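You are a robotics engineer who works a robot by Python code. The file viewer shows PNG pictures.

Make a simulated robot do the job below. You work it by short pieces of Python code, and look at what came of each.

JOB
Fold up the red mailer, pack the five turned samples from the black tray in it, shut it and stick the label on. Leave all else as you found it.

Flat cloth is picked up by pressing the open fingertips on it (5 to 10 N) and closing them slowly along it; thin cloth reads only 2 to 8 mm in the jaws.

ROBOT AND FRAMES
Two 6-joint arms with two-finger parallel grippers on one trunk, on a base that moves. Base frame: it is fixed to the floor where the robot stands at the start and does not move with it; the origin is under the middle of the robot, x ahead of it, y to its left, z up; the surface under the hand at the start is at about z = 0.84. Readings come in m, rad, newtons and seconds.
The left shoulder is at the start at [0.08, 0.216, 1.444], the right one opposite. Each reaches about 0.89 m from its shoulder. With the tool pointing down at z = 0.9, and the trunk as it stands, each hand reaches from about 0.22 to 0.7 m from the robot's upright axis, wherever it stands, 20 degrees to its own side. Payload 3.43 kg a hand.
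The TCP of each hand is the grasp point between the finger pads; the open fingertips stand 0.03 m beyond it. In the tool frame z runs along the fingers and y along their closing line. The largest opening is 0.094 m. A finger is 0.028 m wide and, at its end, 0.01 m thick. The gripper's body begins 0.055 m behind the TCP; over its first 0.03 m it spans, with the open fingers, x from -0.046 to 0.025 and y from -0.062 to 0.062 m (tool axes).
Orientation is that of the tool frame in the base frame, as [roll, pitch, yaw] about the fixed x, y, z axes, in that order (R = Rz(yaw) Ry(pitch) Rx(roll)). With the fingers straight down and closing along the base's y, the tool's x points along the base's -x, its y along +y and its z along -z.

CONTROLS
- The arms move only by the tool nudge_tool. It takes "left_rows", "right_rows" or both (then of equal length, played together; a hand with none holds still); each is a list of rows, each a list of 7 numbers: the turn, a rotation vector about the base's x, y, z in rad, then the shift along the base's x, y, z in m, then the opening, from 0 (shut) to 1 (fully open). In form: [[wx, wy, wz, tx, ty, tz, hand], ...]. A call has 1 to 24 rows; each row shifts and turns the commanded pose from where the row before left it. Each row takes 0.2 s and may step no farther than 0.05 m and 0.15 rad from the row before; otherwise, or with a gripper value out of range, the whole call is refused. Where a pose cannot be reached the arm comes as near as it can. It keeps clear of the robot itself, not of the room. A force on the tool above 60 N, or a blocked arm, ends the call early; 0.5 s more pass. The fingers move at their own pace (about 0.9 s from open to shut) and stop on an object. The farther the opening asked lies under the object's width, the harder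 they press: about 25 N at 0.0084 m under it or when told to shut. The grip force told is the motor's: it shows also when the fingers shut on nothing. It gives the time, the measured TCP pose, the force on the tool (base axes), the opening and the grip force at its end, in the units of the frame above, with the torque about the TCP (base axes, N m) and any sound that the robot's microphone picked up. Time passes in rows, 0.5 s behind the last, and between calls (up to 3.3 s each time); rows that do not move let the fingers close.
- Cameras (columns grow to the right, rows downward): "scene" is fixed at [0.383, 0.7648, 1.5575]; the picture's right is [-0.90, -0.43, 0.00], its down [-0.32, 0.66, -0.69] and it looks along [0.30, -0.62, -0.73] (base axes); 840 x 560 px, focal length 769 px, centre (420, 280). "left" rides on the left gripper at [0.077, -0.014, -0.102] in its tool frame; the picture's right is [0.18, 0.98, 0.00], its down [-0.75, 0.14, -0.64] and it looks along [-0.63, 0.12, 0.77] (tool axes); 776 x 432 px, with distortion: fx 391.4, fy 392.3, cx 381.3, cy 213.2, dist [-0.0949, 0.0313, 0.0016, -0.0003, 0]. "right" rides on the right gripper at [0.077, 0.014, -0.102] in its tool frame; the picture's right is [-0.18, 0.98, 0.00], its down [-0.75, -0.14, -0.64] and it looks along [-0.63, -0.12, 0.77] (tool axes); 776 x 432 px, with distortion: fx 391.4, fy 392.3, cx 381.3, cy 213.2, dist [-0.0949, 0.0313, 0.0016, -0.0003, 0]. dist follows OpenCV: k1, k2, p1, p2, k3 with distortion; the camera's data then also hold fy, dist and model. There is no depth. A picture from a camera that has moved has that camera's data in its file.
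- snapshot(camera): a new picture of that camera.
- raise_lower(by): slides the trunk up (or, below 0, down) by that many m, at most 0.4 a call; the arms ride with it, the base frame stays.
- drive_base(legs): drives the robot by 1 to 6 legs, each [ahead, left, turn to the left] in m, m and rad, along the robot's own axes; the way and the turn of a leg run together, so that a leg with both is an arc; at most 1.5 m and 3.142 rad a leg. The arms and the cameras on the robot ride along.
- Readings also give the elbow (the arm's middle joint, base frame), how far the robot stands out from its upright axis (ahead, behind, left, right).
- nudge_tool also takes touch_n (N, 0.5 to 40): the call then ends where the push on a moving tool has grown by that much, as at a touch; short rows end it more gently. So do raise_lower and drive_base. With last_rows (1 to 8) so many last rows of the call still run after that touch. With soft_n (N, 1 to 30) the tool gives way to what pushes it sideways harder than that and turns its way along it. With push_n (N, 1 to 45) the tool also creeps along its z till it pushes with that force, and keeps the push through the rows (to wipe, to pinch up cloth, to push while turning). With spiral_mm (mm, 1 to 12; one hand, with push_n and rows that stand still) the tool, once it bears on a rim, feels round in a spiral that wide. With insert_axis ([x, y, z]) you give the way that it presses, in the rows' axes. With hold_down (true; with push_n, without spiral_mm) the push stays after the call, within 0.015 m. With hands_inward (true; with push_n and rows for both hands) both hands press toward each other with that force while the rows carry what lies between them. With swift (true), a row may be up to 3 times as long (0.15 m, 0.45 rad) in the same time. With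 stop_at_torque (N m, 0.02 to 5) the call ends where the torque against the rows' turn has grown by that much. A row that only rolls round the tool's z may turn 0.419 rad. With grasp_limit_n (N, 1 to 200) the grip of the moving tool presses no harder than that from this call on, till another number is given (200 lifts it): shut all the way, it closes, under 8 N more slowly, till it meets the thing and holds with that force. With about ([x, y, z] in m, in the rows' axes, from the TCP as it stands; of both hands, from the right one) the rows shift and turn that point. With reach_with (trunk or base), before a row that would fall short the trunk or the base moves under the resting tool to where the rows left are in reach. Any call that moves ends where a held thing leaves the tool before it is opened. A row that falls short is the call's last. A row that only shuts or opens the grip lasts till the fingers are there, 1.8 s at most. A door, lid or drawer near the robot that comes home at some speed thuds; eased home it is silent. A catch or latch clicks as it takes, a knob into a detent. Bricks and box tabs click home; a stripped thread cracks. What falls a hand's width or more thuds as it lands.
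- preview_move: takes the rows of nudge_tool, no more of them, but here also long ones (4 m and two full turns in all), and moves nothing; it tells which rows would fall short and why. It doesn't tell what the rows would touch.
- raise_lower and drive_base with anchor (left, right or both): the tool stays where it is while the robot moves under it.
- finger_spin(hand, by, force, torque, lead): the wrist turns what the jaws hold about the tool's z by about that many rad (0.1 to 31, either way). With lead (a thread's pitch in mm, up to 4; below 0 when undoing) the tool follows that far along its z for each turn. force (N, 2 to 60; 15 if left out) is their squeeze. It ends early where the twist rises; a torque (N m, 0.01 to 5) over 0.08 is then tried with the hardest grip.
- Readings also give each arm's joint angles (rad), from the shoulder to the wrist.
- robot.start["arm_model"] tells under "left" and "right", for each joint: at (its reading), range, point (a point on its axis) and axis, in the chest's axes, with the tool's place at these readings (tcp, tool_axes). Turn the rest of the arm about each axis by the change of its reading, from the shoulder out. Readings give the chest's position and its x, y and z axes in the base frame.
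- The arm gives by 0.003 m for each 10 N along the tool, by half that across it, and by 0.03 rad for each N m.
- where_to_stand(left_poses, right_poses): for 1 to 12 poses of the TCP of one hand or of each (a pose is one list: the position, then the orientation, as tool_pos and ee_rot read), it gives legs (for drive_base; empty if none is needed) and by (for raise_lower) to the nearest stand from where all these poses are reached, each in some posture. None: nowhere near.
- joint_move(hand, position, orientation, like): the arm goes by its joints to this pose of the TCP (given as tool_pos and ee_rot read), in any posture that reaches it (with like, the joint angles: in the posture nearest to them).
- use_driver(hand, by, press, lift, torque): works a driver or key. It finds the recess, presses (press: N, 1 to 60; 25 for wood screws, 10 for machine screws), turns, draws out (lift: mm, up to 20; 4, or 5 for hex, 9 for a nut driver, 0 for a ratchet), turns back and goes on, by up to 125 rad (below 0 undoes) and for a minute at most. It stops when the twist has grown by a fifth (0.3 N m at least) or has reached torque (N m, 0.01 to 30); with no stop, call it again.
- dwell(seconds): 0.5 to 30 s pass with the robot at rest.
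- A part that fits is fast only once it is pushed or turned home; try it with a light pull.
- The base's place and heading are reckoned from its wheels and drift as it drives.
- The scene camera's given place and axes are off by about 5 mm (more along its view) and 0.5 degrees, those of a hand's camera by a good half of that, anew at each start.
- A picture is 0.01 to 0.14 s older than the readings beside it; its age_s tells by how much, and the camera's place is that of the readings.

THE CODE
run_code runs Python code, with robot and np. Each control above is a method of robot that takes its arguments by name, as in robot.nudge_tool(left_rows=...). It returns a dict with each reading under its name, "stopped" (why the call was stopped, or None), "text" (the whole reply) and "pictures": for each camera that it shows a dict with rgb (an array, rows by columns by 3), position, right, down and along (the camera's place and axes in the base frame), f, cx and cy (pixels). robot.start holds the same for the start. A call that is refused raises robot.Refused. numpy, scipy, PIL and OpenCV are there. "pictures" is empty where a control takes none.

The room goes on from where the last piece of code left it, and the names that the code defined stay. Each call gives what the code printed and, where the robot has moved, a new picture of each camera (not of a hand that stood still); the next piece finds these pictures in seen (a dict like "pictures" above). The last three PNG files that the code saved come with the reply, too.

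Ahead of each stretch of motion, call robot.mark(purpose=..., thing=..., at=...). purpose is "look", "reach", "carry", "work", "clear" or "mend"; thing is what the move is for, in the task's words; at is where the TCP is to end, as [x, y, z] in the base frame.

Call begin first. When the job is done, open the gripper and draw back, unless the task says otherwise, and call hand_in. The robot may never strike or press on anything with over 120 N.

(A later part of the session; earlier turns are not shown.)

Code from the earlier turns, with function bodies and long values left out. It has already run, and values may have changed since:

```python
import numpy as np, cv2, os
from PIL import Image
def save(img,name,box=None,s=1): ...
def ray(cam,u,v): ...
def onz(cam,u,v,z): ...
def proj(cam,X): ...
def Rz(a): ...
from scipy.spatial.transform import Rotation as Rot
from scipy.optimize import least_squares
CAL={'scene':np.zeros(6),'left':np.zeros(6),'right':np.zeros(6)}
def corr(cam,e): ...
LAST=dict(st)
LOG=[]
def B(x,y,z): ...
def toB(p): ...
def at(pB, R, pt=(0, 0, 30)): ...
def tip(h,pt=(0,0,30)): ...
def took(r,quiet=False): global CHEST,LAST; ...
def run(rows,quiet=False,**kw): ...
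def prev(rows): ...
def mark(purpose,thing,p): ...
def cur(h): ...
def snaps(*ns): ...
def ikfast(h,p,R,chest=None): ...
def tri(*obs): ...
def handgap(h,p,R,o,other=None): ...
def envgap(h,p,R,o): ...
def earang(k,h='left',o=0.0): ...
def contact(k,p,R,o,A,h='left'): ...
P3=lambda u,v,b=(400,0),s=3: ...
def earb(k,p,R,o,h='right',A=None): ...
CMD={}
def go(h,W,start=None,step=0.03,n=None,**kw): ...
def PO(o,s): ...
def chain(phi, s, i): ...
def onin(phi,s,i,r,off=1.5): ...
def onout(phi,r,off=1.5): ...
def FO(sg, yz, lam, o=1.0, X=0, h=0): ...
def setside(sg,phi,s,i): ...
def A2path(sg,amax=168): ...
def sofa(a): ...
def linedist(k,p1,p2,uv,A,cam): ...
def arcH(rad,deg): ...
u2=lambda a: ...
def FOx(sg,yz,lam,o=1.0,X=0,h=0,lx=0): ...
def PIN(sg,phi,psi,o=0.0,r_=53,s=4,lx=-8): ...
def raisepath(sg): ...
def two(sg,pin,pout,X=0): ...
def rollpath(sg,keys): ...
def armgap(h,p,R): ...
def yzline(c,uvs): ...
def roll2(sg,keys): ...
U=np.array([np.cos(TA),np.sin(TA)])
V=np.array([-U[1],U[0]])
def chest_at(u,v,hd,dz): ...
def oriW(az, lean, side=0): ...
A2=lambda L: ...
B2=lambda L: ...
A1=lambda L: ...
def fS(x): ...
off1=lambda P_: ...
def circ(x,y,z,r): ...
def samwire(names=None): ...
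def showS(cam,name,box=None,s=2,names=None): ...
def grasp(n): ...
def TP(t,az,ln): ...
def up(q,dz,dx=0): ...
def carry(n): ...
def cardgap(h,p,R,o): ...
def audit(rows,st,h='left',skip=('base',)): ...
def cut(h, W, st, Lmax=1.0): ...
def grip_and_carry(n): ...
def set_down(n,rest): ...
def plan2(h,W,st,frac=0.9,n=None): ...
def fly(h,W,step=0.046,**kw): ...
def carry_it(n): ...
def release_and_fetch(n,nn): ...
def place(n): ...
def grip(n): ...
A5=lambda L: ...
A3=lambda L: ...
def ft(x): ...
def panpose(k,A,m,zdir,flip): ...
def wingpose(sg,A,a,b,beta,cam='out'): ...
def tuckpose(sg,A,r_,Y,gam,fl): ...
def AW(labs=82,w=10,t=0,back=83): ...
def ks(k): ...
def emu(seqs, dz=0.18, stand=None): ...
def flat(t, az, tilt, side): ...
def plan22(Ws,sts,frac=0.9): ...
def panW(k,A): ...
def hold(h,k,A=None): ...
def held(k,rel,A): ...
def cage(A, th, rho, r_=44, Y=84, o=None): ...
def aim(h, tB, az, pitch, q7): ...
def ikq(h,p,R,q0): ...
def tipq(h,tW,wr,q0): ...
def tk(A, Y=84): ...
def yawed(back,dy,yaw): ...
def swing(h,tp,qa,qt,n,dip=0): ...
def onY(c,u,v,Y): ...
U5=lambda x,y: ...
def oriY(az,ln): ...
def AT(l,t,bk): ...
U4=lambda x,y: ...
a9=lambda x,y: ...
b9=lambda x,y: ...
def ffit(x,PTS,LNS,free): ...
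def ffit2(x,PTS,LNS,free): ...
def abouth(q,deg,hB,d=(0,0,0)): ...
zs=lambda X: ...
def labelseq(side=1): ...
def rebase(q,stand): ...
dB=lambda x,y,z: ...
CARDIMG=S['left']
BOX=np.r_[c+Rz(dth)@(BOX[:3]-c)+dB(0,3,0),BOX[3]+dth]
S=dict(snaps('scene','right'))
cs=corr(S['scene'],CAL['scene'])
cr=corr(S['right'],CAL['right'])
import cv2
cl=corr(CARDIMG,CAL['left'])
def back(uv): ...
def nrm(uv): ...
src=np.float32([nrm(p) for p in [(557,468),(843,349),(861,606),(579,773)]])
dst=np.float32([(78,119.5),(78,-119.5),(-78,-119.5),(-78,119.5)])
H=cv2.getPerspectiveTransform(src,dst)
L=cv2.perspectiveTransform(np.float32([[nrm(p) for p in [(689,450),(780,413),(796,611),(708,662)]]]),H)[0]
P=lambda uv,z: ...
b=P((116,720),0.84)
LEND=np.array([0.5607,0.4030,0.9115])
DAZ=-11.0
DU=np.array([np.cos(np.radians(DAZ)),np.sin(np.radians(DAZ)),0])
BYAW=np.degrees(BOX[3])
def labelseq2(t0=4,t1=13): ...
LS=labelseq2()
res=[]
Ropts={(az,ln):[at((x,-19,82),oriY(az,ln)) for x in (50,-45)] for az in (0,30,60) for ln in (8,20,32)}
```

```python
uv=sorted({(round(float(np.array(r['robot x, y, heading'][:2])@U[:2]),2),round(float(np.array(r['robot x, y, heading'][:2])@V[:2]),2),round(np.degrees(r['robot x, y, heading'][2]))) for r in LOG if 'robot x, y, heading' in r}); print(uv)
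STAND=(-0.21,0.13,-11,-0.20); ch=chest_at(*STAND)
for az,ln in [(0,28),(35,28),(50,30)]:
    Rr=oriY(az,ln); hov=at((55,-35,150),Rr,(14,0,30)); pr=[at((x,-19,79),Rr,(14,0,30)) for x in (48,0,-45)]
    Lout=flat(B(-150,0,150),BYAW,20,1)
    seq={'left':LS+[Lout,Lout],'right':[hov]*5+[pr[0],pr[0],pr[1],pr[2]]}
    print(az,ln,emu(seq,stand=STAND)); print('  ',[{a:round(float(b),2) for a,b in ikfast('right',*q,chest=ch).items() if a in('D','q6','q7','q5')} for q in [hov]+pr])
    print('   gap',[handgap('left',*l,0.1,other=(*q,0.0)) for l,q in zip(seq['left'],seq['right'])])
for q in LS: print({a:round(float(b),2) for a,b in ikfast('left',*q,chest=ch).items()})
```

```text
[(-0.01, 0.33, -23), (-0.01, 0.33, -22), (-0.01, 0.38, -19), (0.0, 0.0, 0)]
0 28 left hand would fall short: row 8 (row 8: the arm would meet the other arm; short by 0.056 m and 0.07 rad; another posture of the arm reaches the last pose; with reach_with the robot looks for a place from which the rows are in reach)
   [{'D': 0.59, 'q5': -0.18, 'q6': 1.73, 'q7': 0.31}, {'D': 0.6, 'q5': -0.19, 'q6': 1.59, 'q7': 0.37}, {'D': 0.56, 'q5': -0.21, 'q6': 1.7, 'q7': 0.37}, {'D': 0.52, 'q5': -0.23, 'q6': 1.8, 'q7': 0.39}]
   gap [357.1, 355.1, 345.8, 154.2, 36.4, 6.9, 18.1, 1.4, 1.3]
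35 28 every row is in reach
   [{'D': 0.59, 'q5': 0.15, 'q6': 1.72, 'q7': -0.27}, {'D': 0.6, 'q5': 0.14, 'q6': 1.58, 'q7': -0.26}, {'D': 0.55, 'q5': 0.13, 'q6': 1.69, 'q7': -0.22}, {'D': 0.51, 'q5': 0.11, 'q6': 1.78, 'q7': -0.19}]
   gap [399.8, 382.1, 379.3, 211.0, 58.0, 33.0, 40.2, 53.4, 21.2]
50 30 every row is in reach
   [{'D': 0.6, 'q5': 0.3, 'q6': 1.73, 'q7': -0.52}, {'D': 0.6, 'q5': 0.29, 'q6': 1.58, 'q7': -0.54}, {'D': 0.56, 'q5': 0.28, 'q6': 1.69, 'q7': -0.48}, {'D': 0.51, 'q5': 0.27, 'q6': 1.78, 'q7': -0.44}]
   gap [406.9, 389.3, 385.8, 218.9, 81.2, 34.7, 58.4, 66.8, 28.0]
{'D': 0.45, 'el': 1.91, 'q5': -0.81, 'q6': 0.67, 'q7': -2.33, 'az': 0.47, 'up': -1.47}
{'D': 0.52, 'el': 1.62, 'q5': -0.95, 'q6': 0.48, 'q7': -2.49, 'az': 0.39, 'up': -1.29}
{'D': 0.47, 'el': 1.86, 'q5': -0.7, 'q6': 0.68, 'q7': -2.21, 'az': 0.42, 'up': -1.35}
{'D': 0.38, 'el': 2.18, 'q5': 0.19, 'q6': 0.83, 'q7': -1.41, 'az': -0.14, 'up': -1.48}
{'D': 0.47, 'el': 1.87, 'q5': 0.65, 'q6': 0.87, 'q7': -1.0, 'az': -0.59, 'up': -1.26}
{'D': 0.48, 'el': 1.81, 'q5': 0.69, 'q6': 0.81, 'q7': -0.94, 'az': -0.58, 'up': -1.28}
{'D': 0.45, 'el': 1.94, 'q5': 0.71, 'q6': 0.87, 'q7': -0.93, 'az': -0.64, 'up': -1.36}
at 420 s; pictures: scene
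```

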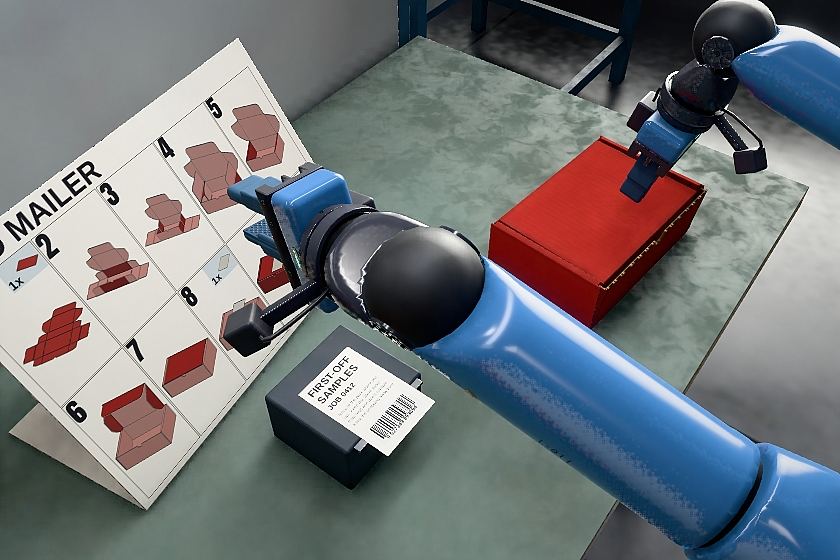

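```python
RP=oriY(42,29); HOV=at((55,-35,150),RP,(14,0,30))
pre=flat(LEND-0.075*DU+[0,0,0.025],DAZ,9,1); preN=rebase(pre,STAND); print('left tip before drive',preN[0]+preN[1][:,2]*0.03)
stR=cur('right'); stL=CMD['left']
Ws={'right':[(stR[0]+dB(10,-2,22),Rot.from_matrix(stR[1]).as_matrix(),0.0),(*HOV,0.0)],'left':[(*preN,0.25)]}
rows=plan22(Ws,{'right':stR,'left':stL},frac=0.85)
audit({'left_rows':rows['left_rows']},stL,'left'); audit({'right_rows':rows['right_rows']},stR,'right'); prev(rows)
x,y,h=LAST['robot x, y, heading']; tgt=STAND[0]*U[:2]+STAND[1]*V[:2]; dh=np.radians(STAND[2])-h
d=Rz(-(h+dh/2))[:2,:2]@(tgt-np.array([x,y])); k=(dh/2)/np.sin(dh/2); LEG=[float(d[0]*k),float(d[1]*k),float(dh)]; print(tgt,LEG)
```

```text
left tip before drive [0.763  0.4424 1.1961]
8 rows; step 0.015 turn 0.031 D 0.425..0.432 q6 0.74 q7 2.26 disp 189 card 95 arm 245 hand 360.8 {}
8 rows; step 0.018 turn 0.125 D 0.486..0.527 q6 1.59 q7 0.83 disp 328 card 294 arm 401 hand 356.1 {}
preview: every row is in reach
[-0.1822  0.1667] [-0.180723395271312, -0.22279282959951627, 0.20001378228062378]
at 420 s; pictures: scene
```

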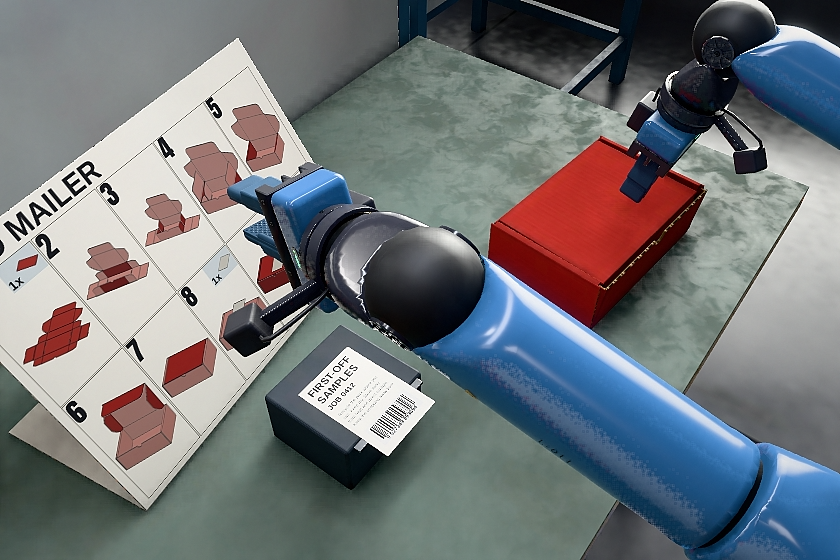

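```python
mark('reach','label',pre[0])
r=run(rows,quiet=True); CMD['left']=preN; CMD['right']=HOV; print(r['stopped'],tip('right',(14,0,30)).round(1))
if not r['stopped']:
    r=took(robot.drive_base(legs=[LEG],anchor='right')); print(r['robot x, y, heading'],tip('right',(14,0,30)).round(1))
    p,R=cur('left'); print('left tip',p+R[:,2]*0.03,'want',pre[0]+pre[1][:,2]*0.03, r['chest position'])
```

```text
None [ 55.1 -35.3 150. ]
stopped: None | clock 428.6
left tipB [-116.5  394.2  356. ] zB [ 0.982  0.095 -0.165] yB [0.164 0.018 0.986] F_B [-0.7 -0.6  1.2] T_B [ 0.   -0.01 -0.02] open 0.0241 grip 0.1
right tipB [ 64.7 -17.6 156. ] zB [ 0.36   0.328 -0.873] yB [-0.673  0.74   0.001] F_B [ 0.2 -0.7 -0.7] T_B [-0.03  0.01  0.  ] open 0.0 grip 19.9
[-0.177, 0.1719, -0.192] [ 55.6 -25.9 149.2]
left tip [0.4928 0.4291 1.196 ] want [0.4871 0.4173 0.9365] [-0.1771, 0.1732, 1.5033]
at 429 s; pictures: scene, right, left
```

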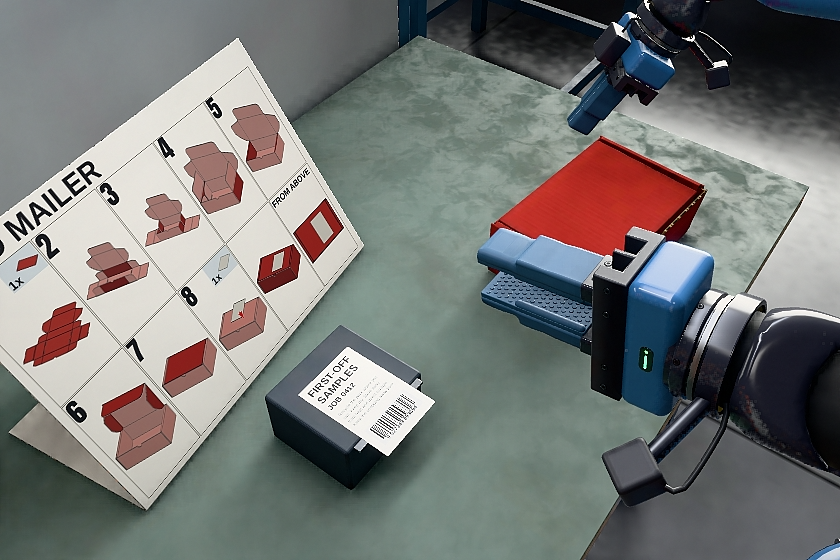

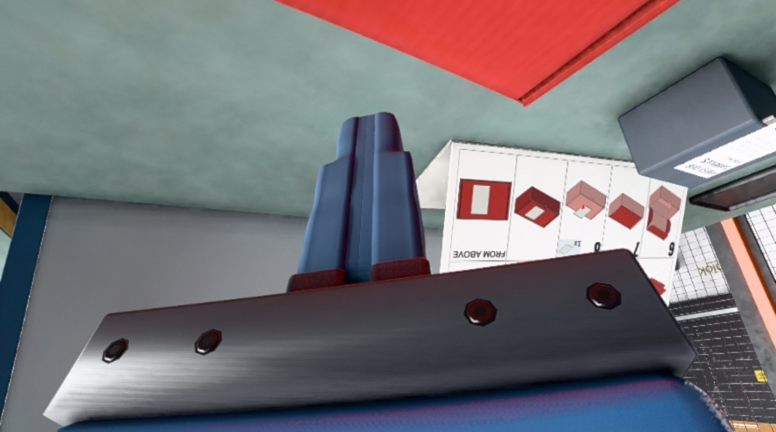

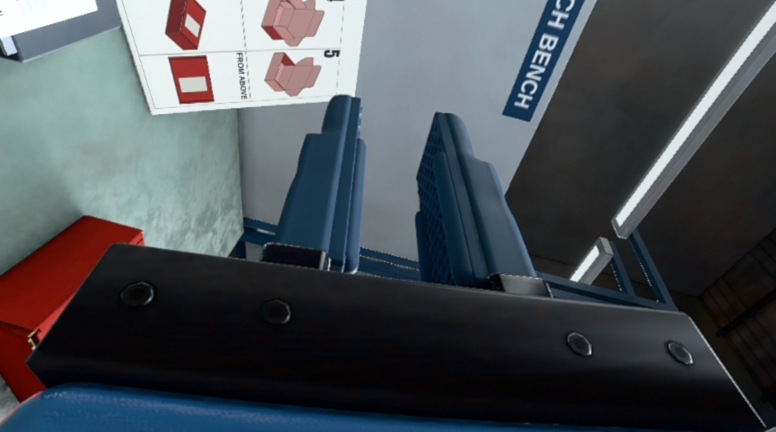

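```python
mark('reach','label',pre[0])
r=took(robot.raise_lower(by=-0.26,anchor='right')); print(r['robot x, y, heading'],tip('right',(14,0,30)).round(1))
p,R=cur('left'); print('left tip',p+R[:,2]*0.03,'want',pre[0]+pre[1][:,2]*0.03, r['chest position'],r['left_joint angles'],r['right_joint angles'])
```

```text
stopped: None | clock 433.1
left tipB [-116.3  394.4   95.8] zB [ 0.982  0.094 -0.165] yB [0.164 0.018 0.986] F_B [-0.7  0.1 -0.6] T_B [-0.03  0.02  0.  ] open 0.0241 grip 0.0
right tipB [ 65.1 -17.8 156.8] zB [ 0.359  0.328 -0.874] yB [-0.672  0.74   0.002] F_B [-0.1  0.5  0.6] T_B [0.01 0.   0.01] open 0.0 grip 19.7
[-0.1768, 0.172, -0.192] [ 56.  -26.1 149.9]
left tip [0.493  0.4291 0.9358] want [0.4871 0.4173 0.9365] [-0.1759, 0.1739, 1.244] [0.494, -0.012, 0.0, 1.997, 0.756, -0.756, -2.258] [-0.164, 0.897, 0.0, 1.297, 0.229, -1.73, -0.384]
at 433 s; pictures: scene, left
```

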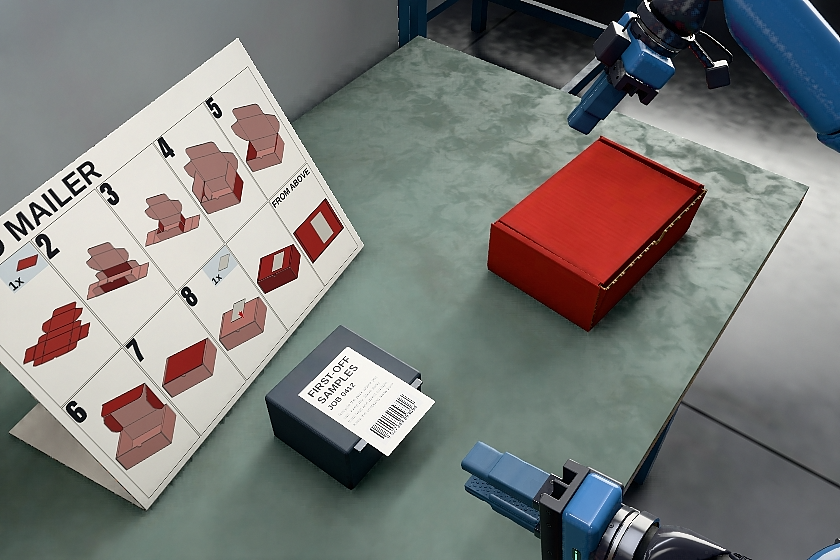

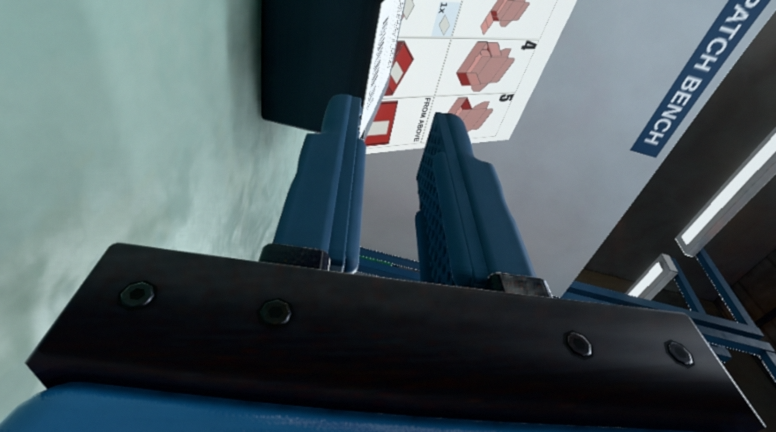

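```python
from PIL import ImageDraw
S=dict(snaps('scene','left','right')); cs=corr(S['scene'],CAL['scene']); cl=corr(S['left'],CAL['left']); cr=corr(S['right'],CAL['right'])
def ov(cam,c,polys,box,s,name):
    im=Image.fromarray(cam['rgb']).crop(box); im=im.resize((im.width*s,im.height*s),Image.LANCZOS); d=ImageDraw.Draw(im)
    for P_,col in polys:
        P_=np.array(P_); Q=np.vstack([np.linspace(P_[i],P_[i+1],8) for i in range(len(P_)-1)]); uv=(proj(c,Q)+0.5-np.array(box[:2]))*s
        d.line([tuple(x) for x in uv],fill=col,width=1)
    im.save(name)
def fingers(h):
    p,R=cur(h); o=LAST[h+'_opening']*500; out=[]
    for sg in (1,-1):
        for y in (o,o+10): out.append((p+np.array([(14,sg*y,2),(14,sg*y,30),(-14,sg*y,30),(-14,sg*y,2)])@R.T/1000,'yellow'))
    return out
DV=np.array([-DU[1],DU[0],0]); LAB=lambda e=None,du=DU: [(LEND if e is None else e)+a*du+b*np.array([-du[1],du[0],0]) for a,b in [(0,0.039),(0.1165,0.039),(0.1165,-0.039),(0,-0.039),(0,0.039)]]
ov(S['scene'],cs,fingers('left')+[(LAB(),'cyan')],(290,330,580,540),5,'a.png')
ov(S['left'],cl,fingers('left')+[(LAB(),'cyan')],(240,0,520,200),5,'b.png')
ov(S['scene'],cs,fingers('right'),(540,40,700,170),7,'c.png')
```

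```text
at 433 s; pictures: a.png, b.png, c.png
```

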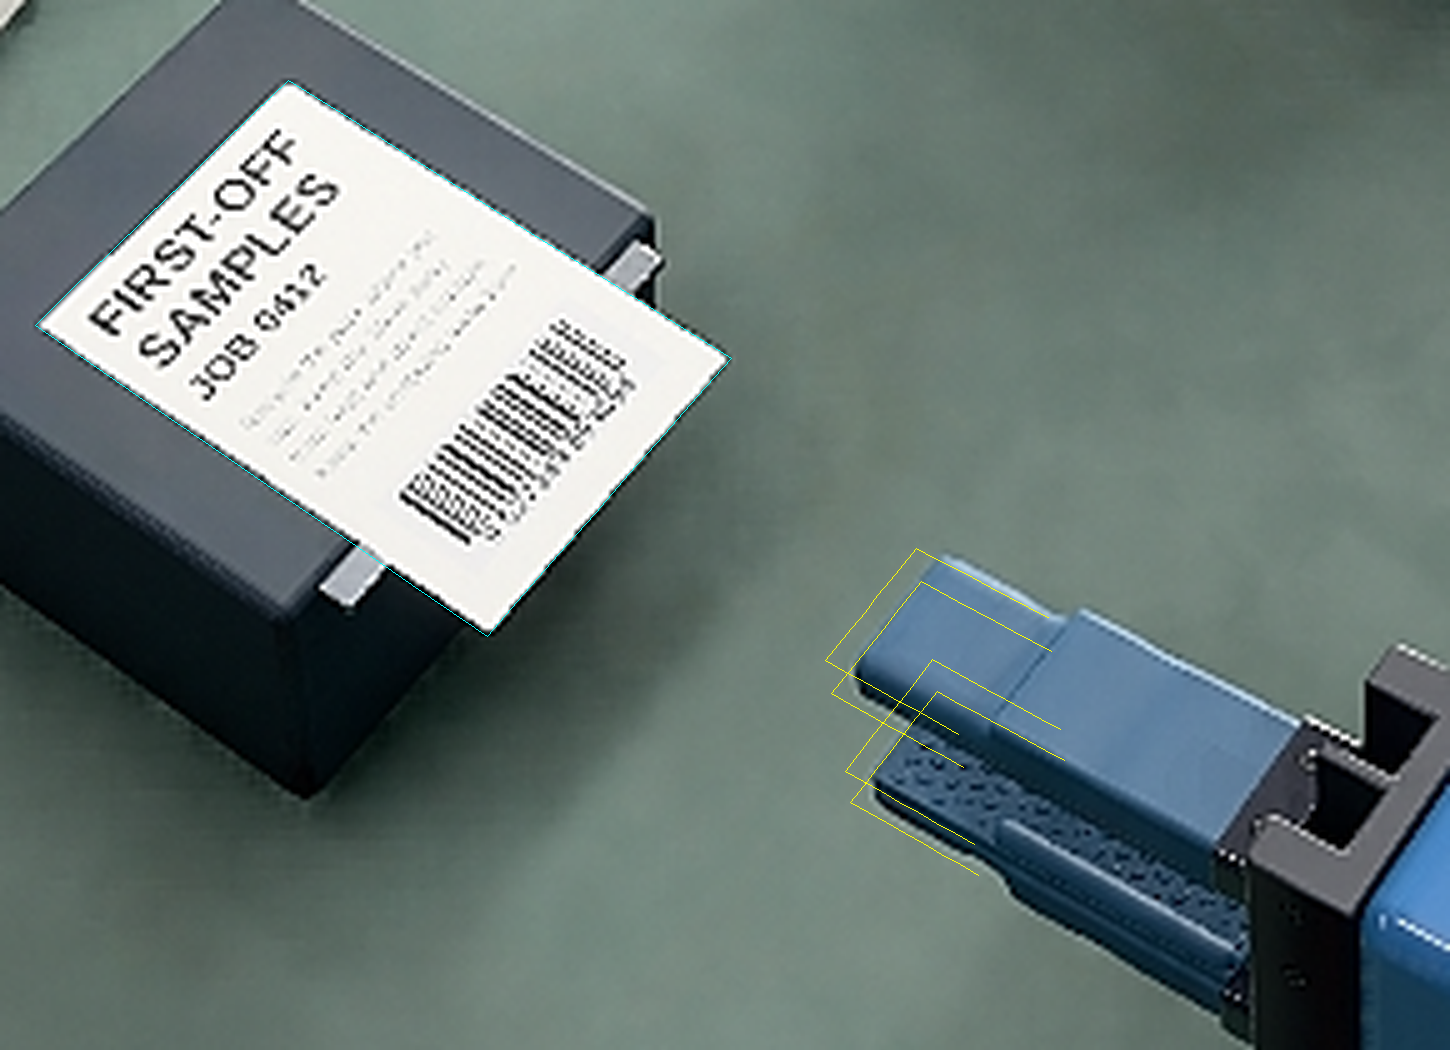

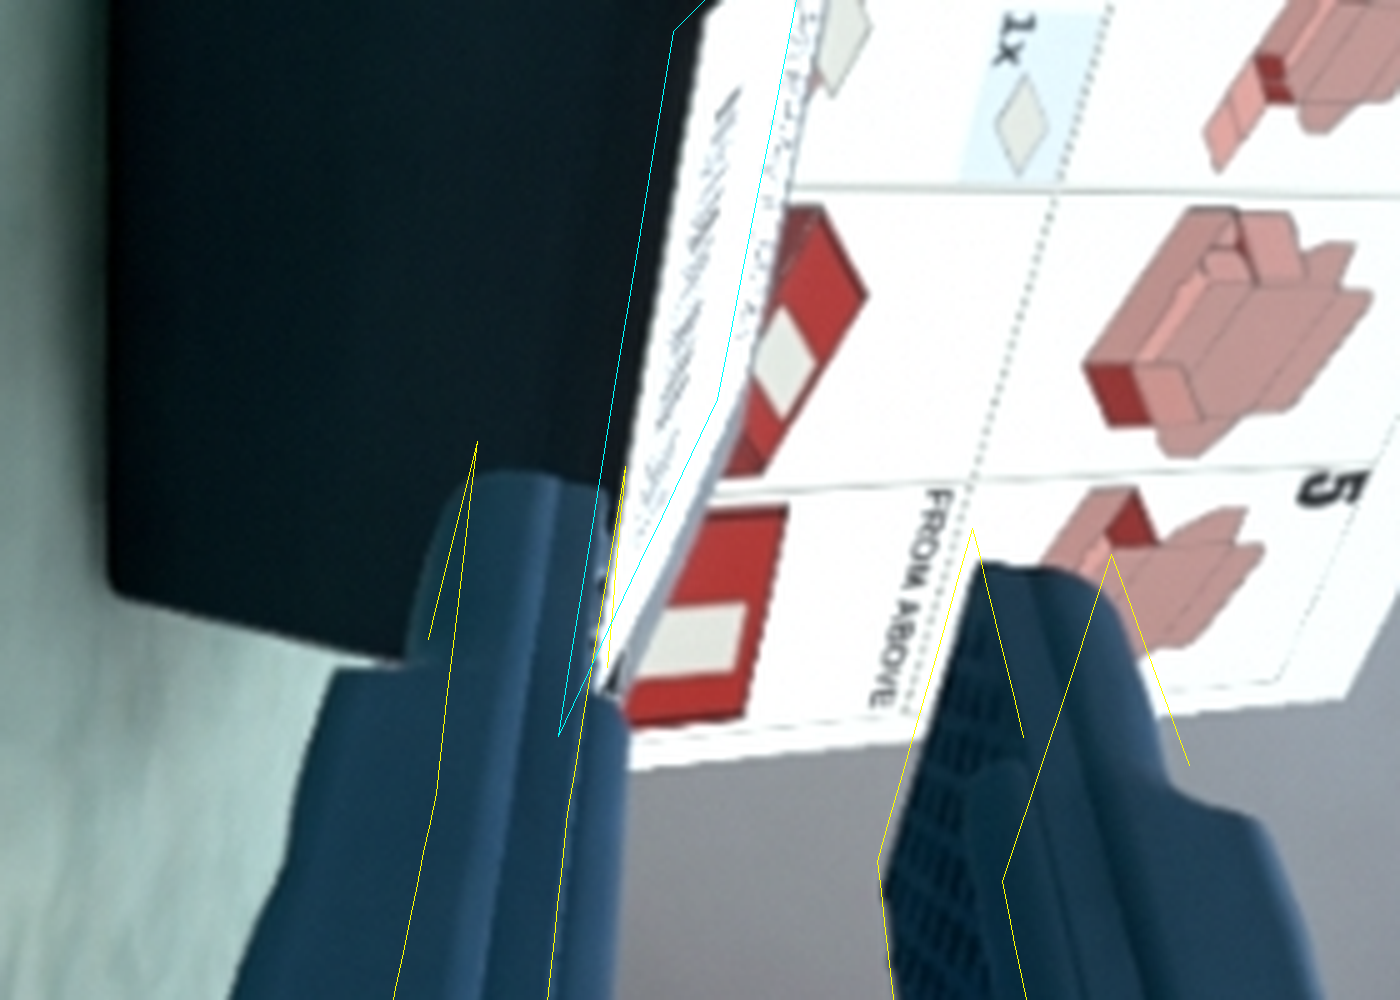

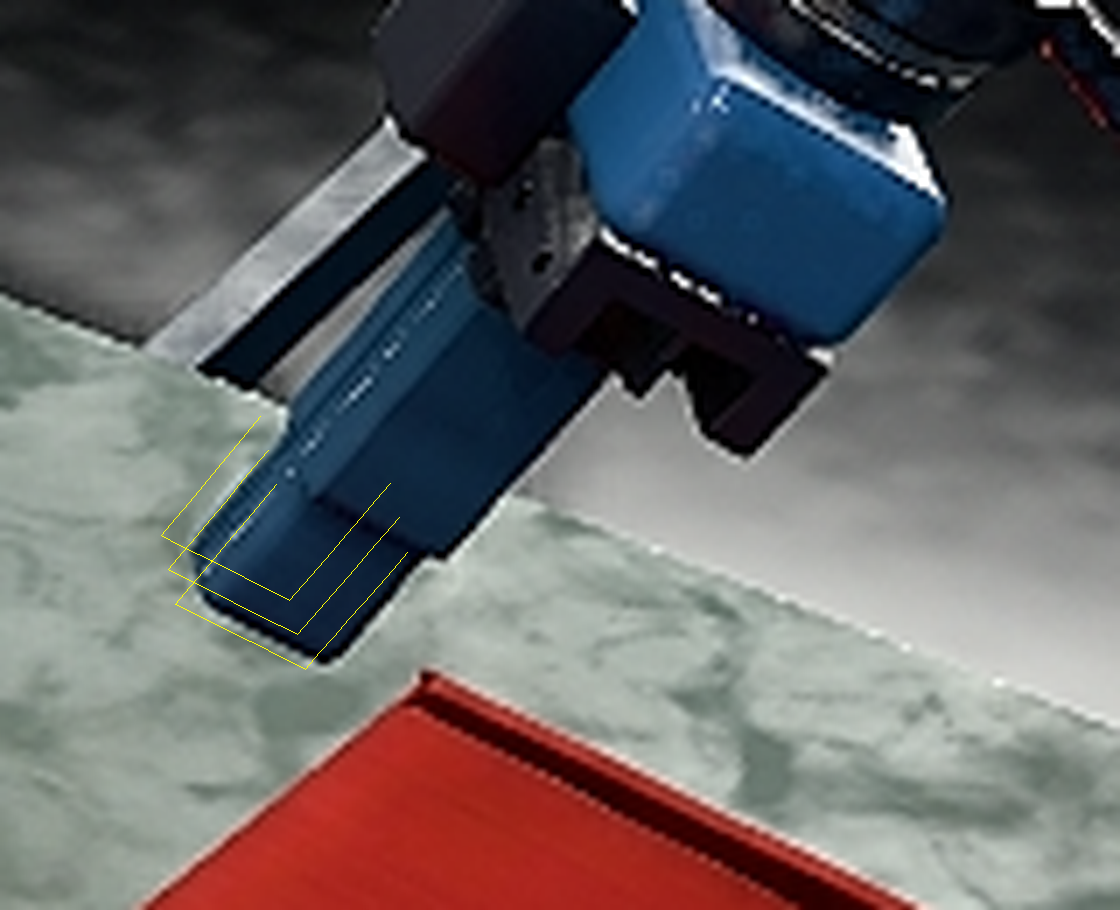

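```python
im=S['left']['rgb'].astype(float).mean(2); E=[]
for v in range(8,96,6):
    row=im[v]; i0=350+np.argmax(row[350:395]>128); t=(128-row[i0-1])/(row[i0]-row[i0-1]); E.append((i0-1+t,v))
E=np.array(E); print(E.round(1).T)
csP=lambda uv,z: onz(cs,*uv,z)
UVc=[(255+u/6-0.5,315+v/6-0.5) for u,v in [(256,483),(558,186),(1086,521),(796,853)]]
def geo(x):
    off=np.array([x[1],x[2],0])/1000; return np.array([csP(uv,x[0]/1000)+off for uv in UVc]),off
def f(x):
    C,off=geo(x); Q=proj(cl,np.linspace(C[3],C[2],40)); r=list(np.interp(E[:,1],Q[:,1],Q[:,0])-E[:,0])
    r+=list((proj(cl,C[2:3])[0]-[240+598/5-0.5,700/5-0.5])/2); r+=list((proj(cl,C[1:2])[0]-[240+745/5-0.5,385/5-0.5])/3)
    r+=list((proj(cl,C[3:4])[0]-[240+707/5-0.5,8/5-0.5])/3)
    r+=[(x[1]-3)/1.5,(x[2]-1)/2]
    return r
s=least_squares(f,[914,3,1]); print(s.x.round(1),np.round(s.fun,1)); C,OFF=geo(s.x); print(C.round(4),(C[2]+C[3])/2)
p,R=cur('left'); o=LAST['left_opening']*500
for sg,uvt in ((1,(857,690)),(-1,(876,785))):
    q=p+R@np.array([13,sg*o,29])/1000; print('drift from fingertip',((q-onz(cs,290+uvt[0]/5-0.5,330+uvt[1]/5-0.5,q[2]))*1000).round(1))
p,R=cur('right')
for loc,uvt in (((13,9,29),(325,660)),((-13,9,29),(205,600))):
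    q=p+R@np.array(loc)/1000; print('drift R',((q-onz(cs,540+uvt[0]/7-0.5,40+uvt[1]/7-0.5,q[2]))*1000).round(1))
```

```text
[[379.6 378.5 377.5 376.4 375.4 374.3 373.2 372.2 371.4 370.4 369.1 368.  367.  366.1 365.1]
 [  8.   14.   20.   26.   32.   38.   44.   50.   56.   62.   68.   74.   80.   86.   92. ]]
[913.9   3.5   1.4] [ 0.   0.1  0.   0.   0.   0.1  0.1  0.1 -0.1 -0.1  0.1  0.2  0.1  0.1 -0.  -1.1  0.5 -0.6 -0.2  0.  -0.5  0.3  0.2]
[[0.6841 0.4218 0.9139]
 [0.6698 0.3452 0.9139]
 [0.5563 0.3678 0.9139]
 [0.5708 0.4437 0.9139]] [0.5635 0.4058 0.9139]
drift from fingertip [2.6 1.8 0. ]
drift from fingertip [ 4.9 -0.9  0. ]
drift R [3.4 1.5 0. ]
drift R [3.5 1.4 0. ]
at 433 s; pictures: none, as the robot has not moved
```

```python
LEND=np.array([0.5635,0.4058,0.9139]); BOXW=BOX.copy()
st=cur('left'); G=flat(LEND+0.018*DU+[0,0,-0.0008],DAZ,3,1)
W=[(*flat(LEND-0.022*DU+[0,0,0.003],DAZ,4,1),0.22),(*flat(LEND+0.0*DU+[0,0,0.0],DAZ,3,1),0.18),(*G,0.15)]
rows=plan2('left',W,st,frac=0.4); audit(rows,st); prev(rows)
mark('reach','label',G[0]); r=run(rows); CMD['left']=G
p,R=cur('left'); print((p-G[0])*1000,r['left_joint angles'])
S=dict(snaps('scene','left')); cl=corr(S['left'],CAL['left'])
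ov(S['left'],cl,fingers('left')+[(LAB(),'cyan')],(240,0,560,300),4,'b.png'); save(S['scene']['rgb'],'a.png',box=(290,330,580,540),s=5)
```

```text
6 rows; step 0.019 turn 0.033 D 0.442..0.523 q6 0.71 q7 2.51 disp 0 card 206 arm 162 hand 386.9 {}
preview: every row is in reach
stopped: None | clock 435.3
left tipB [-25.4 392.6  73.4] zB [ 0.994  0.094 -0.055] yB [0.055 0.001 0.998] F_B [ 0.1 -0.4 -0.7] T_B [-0.01 -0.   -0.04] open 0.0158 grip 0.1
right tipB [ 65.1 -17.9 155.9] zB [ 0.359  0.328 -0.874] yB [-0.672  0.74   0.002] F_B [ 0.7  0.3 -0.1] T_B [ 0.03 -0.    0.  ] open 0.0 grip 19.2
  > left joints allow a turn about the tool's z of: [0.524, -5.411]
[-1.5146 -0.6695  0.3922] [0.374, 0.164, 0.0, 1.628, 0.962, -0.466, -2.505]
at 435 s; pictures: scene, left, b.png, a.png
```

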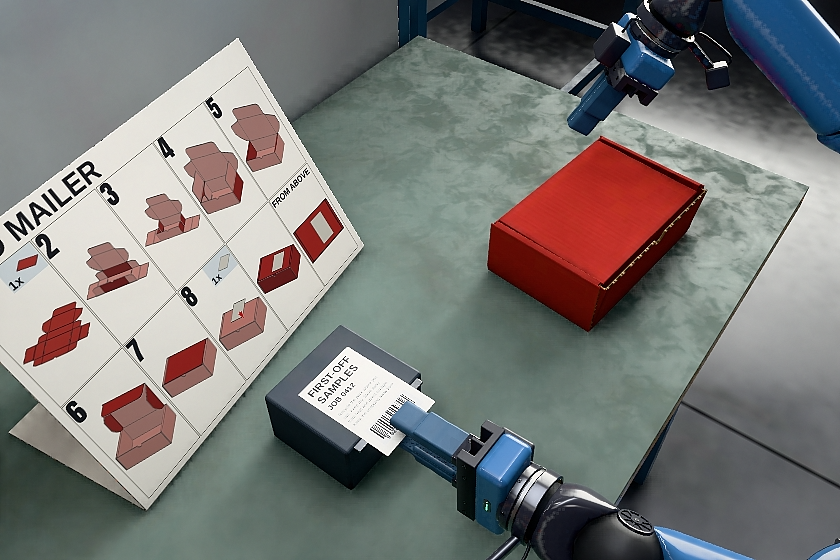

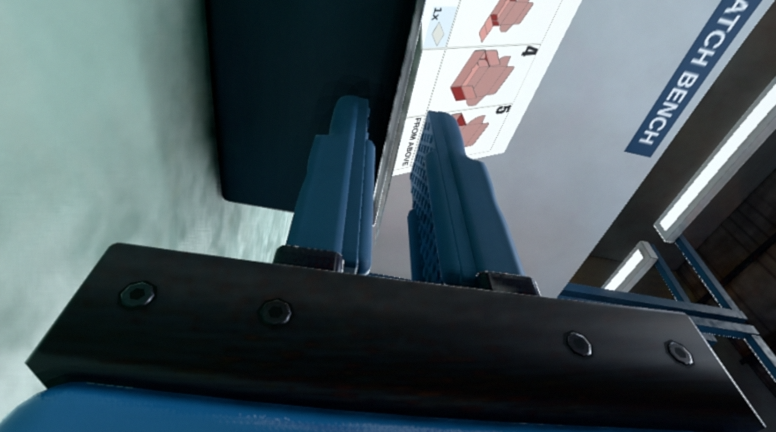

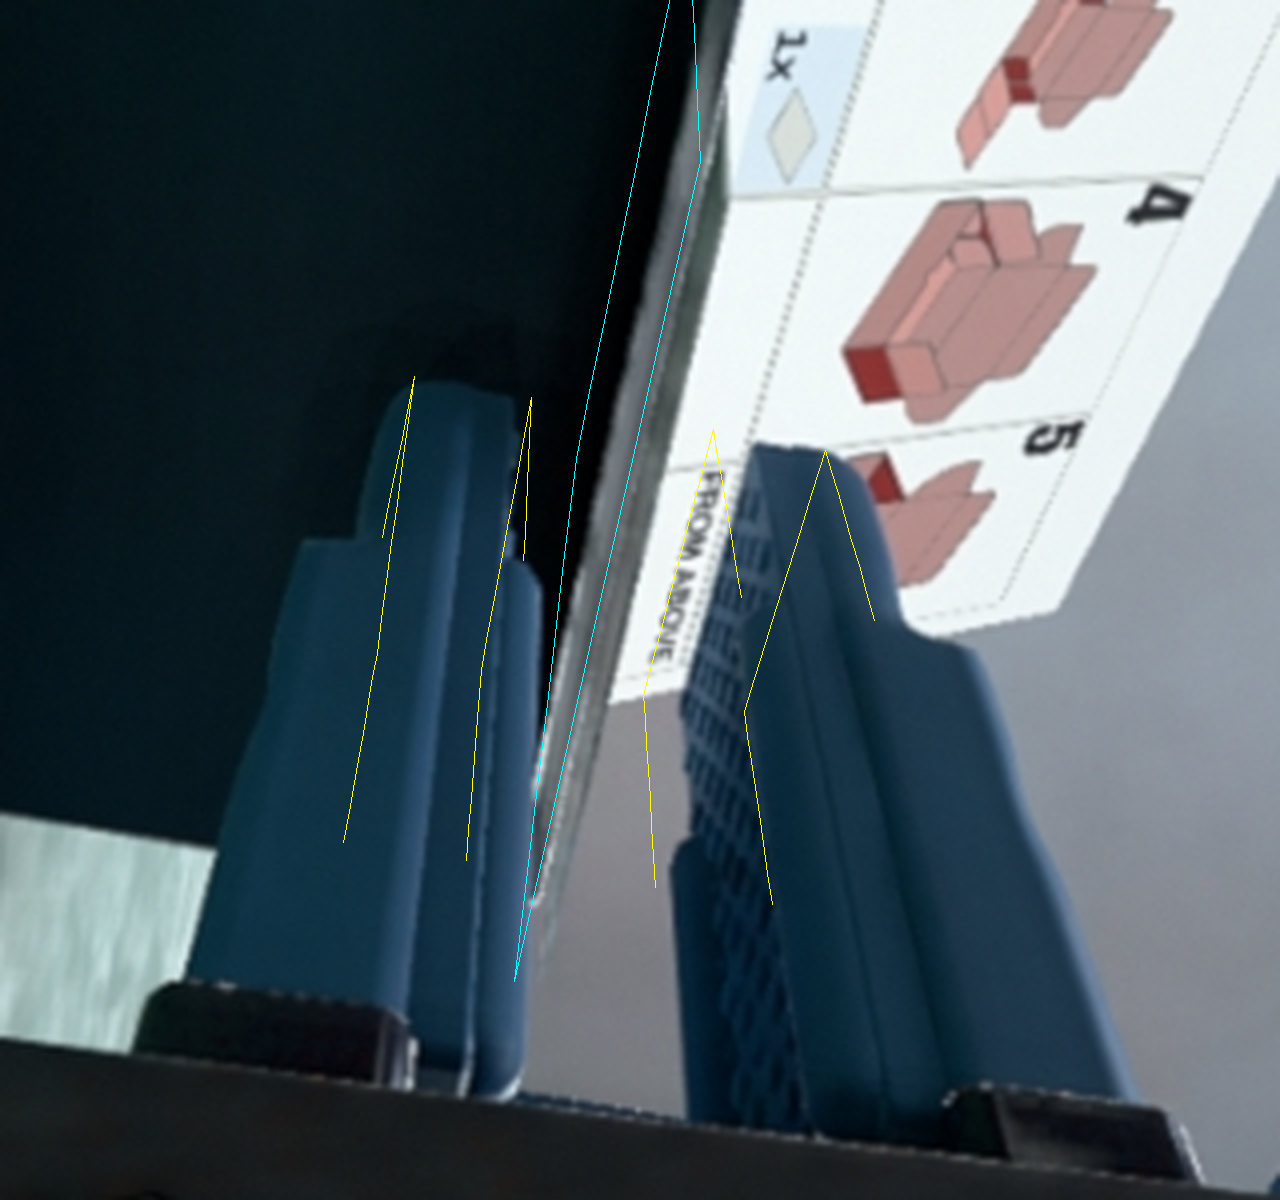

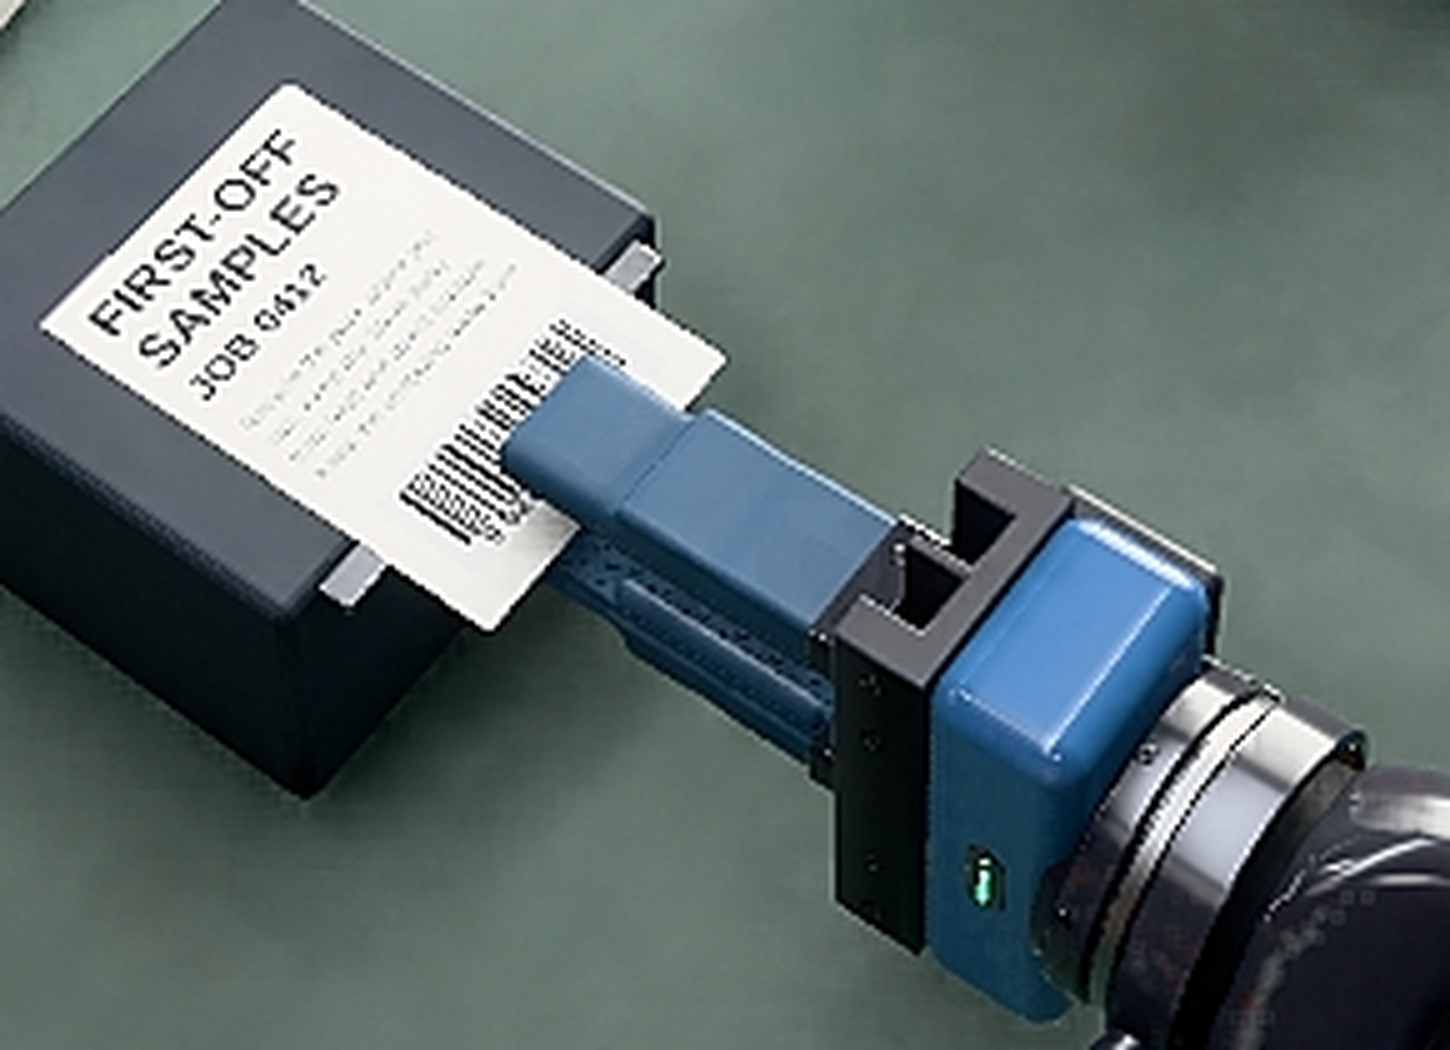

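```python
d=0.002*DU+np.array([0,0,0.0014])
rows={'left_rows':[[0,0,0,*map(float,d/2),0.08],[0,0,0,*map(float,d/2),0.0],[0,0,0,0,0,0,0.0],[0,0,0,0,0,0,0.0],[0,0,0,0,0,0,0.0]]}
mark('reach','label',G[0]+d); r=run(rows,grasp_limit_n=200); CMD['left']=(G[0]+d,G[1]); print(r.get('left_mean force'))
S=dict(snaps('scene','left')); save(S['scene']['rgb'],'a.png',box=(290,330,580,540),s=5); save(S['left']['rgb'],'b.png',box=(240,0,560,300),s=4)
```

```text
stopped: None | clock 436.6
left tipB [-21.3 394.9  76. ] zB [ 0.994  0.098 -0.049] yB [0.049 0.004 0.999] F_B [0.9 1.  2. ] T_B [ 0.02 -0.13 -0.01] open 0.0002 grip 25.4
right tipB [ 65.3 -17.6 156.3] zB [ 0.359  0.328 -0.874] yB [-0.672  0.74   0.002] F_B [0.9 0.5 0.4] T_B [-0.01 -0.01  0.01] open 0.0 grip 19.5
  > left_mean force: [0.4, 0.24, 1.68]
  > right_mean force: [0.03, 0.0, -0.06]
  > left joints allow a turn about the tool's z of: [0.524, -5.411]
[0.4, 0.24, 1.68]
at 437 s; pictures: scene, left, a.png, b.png
```

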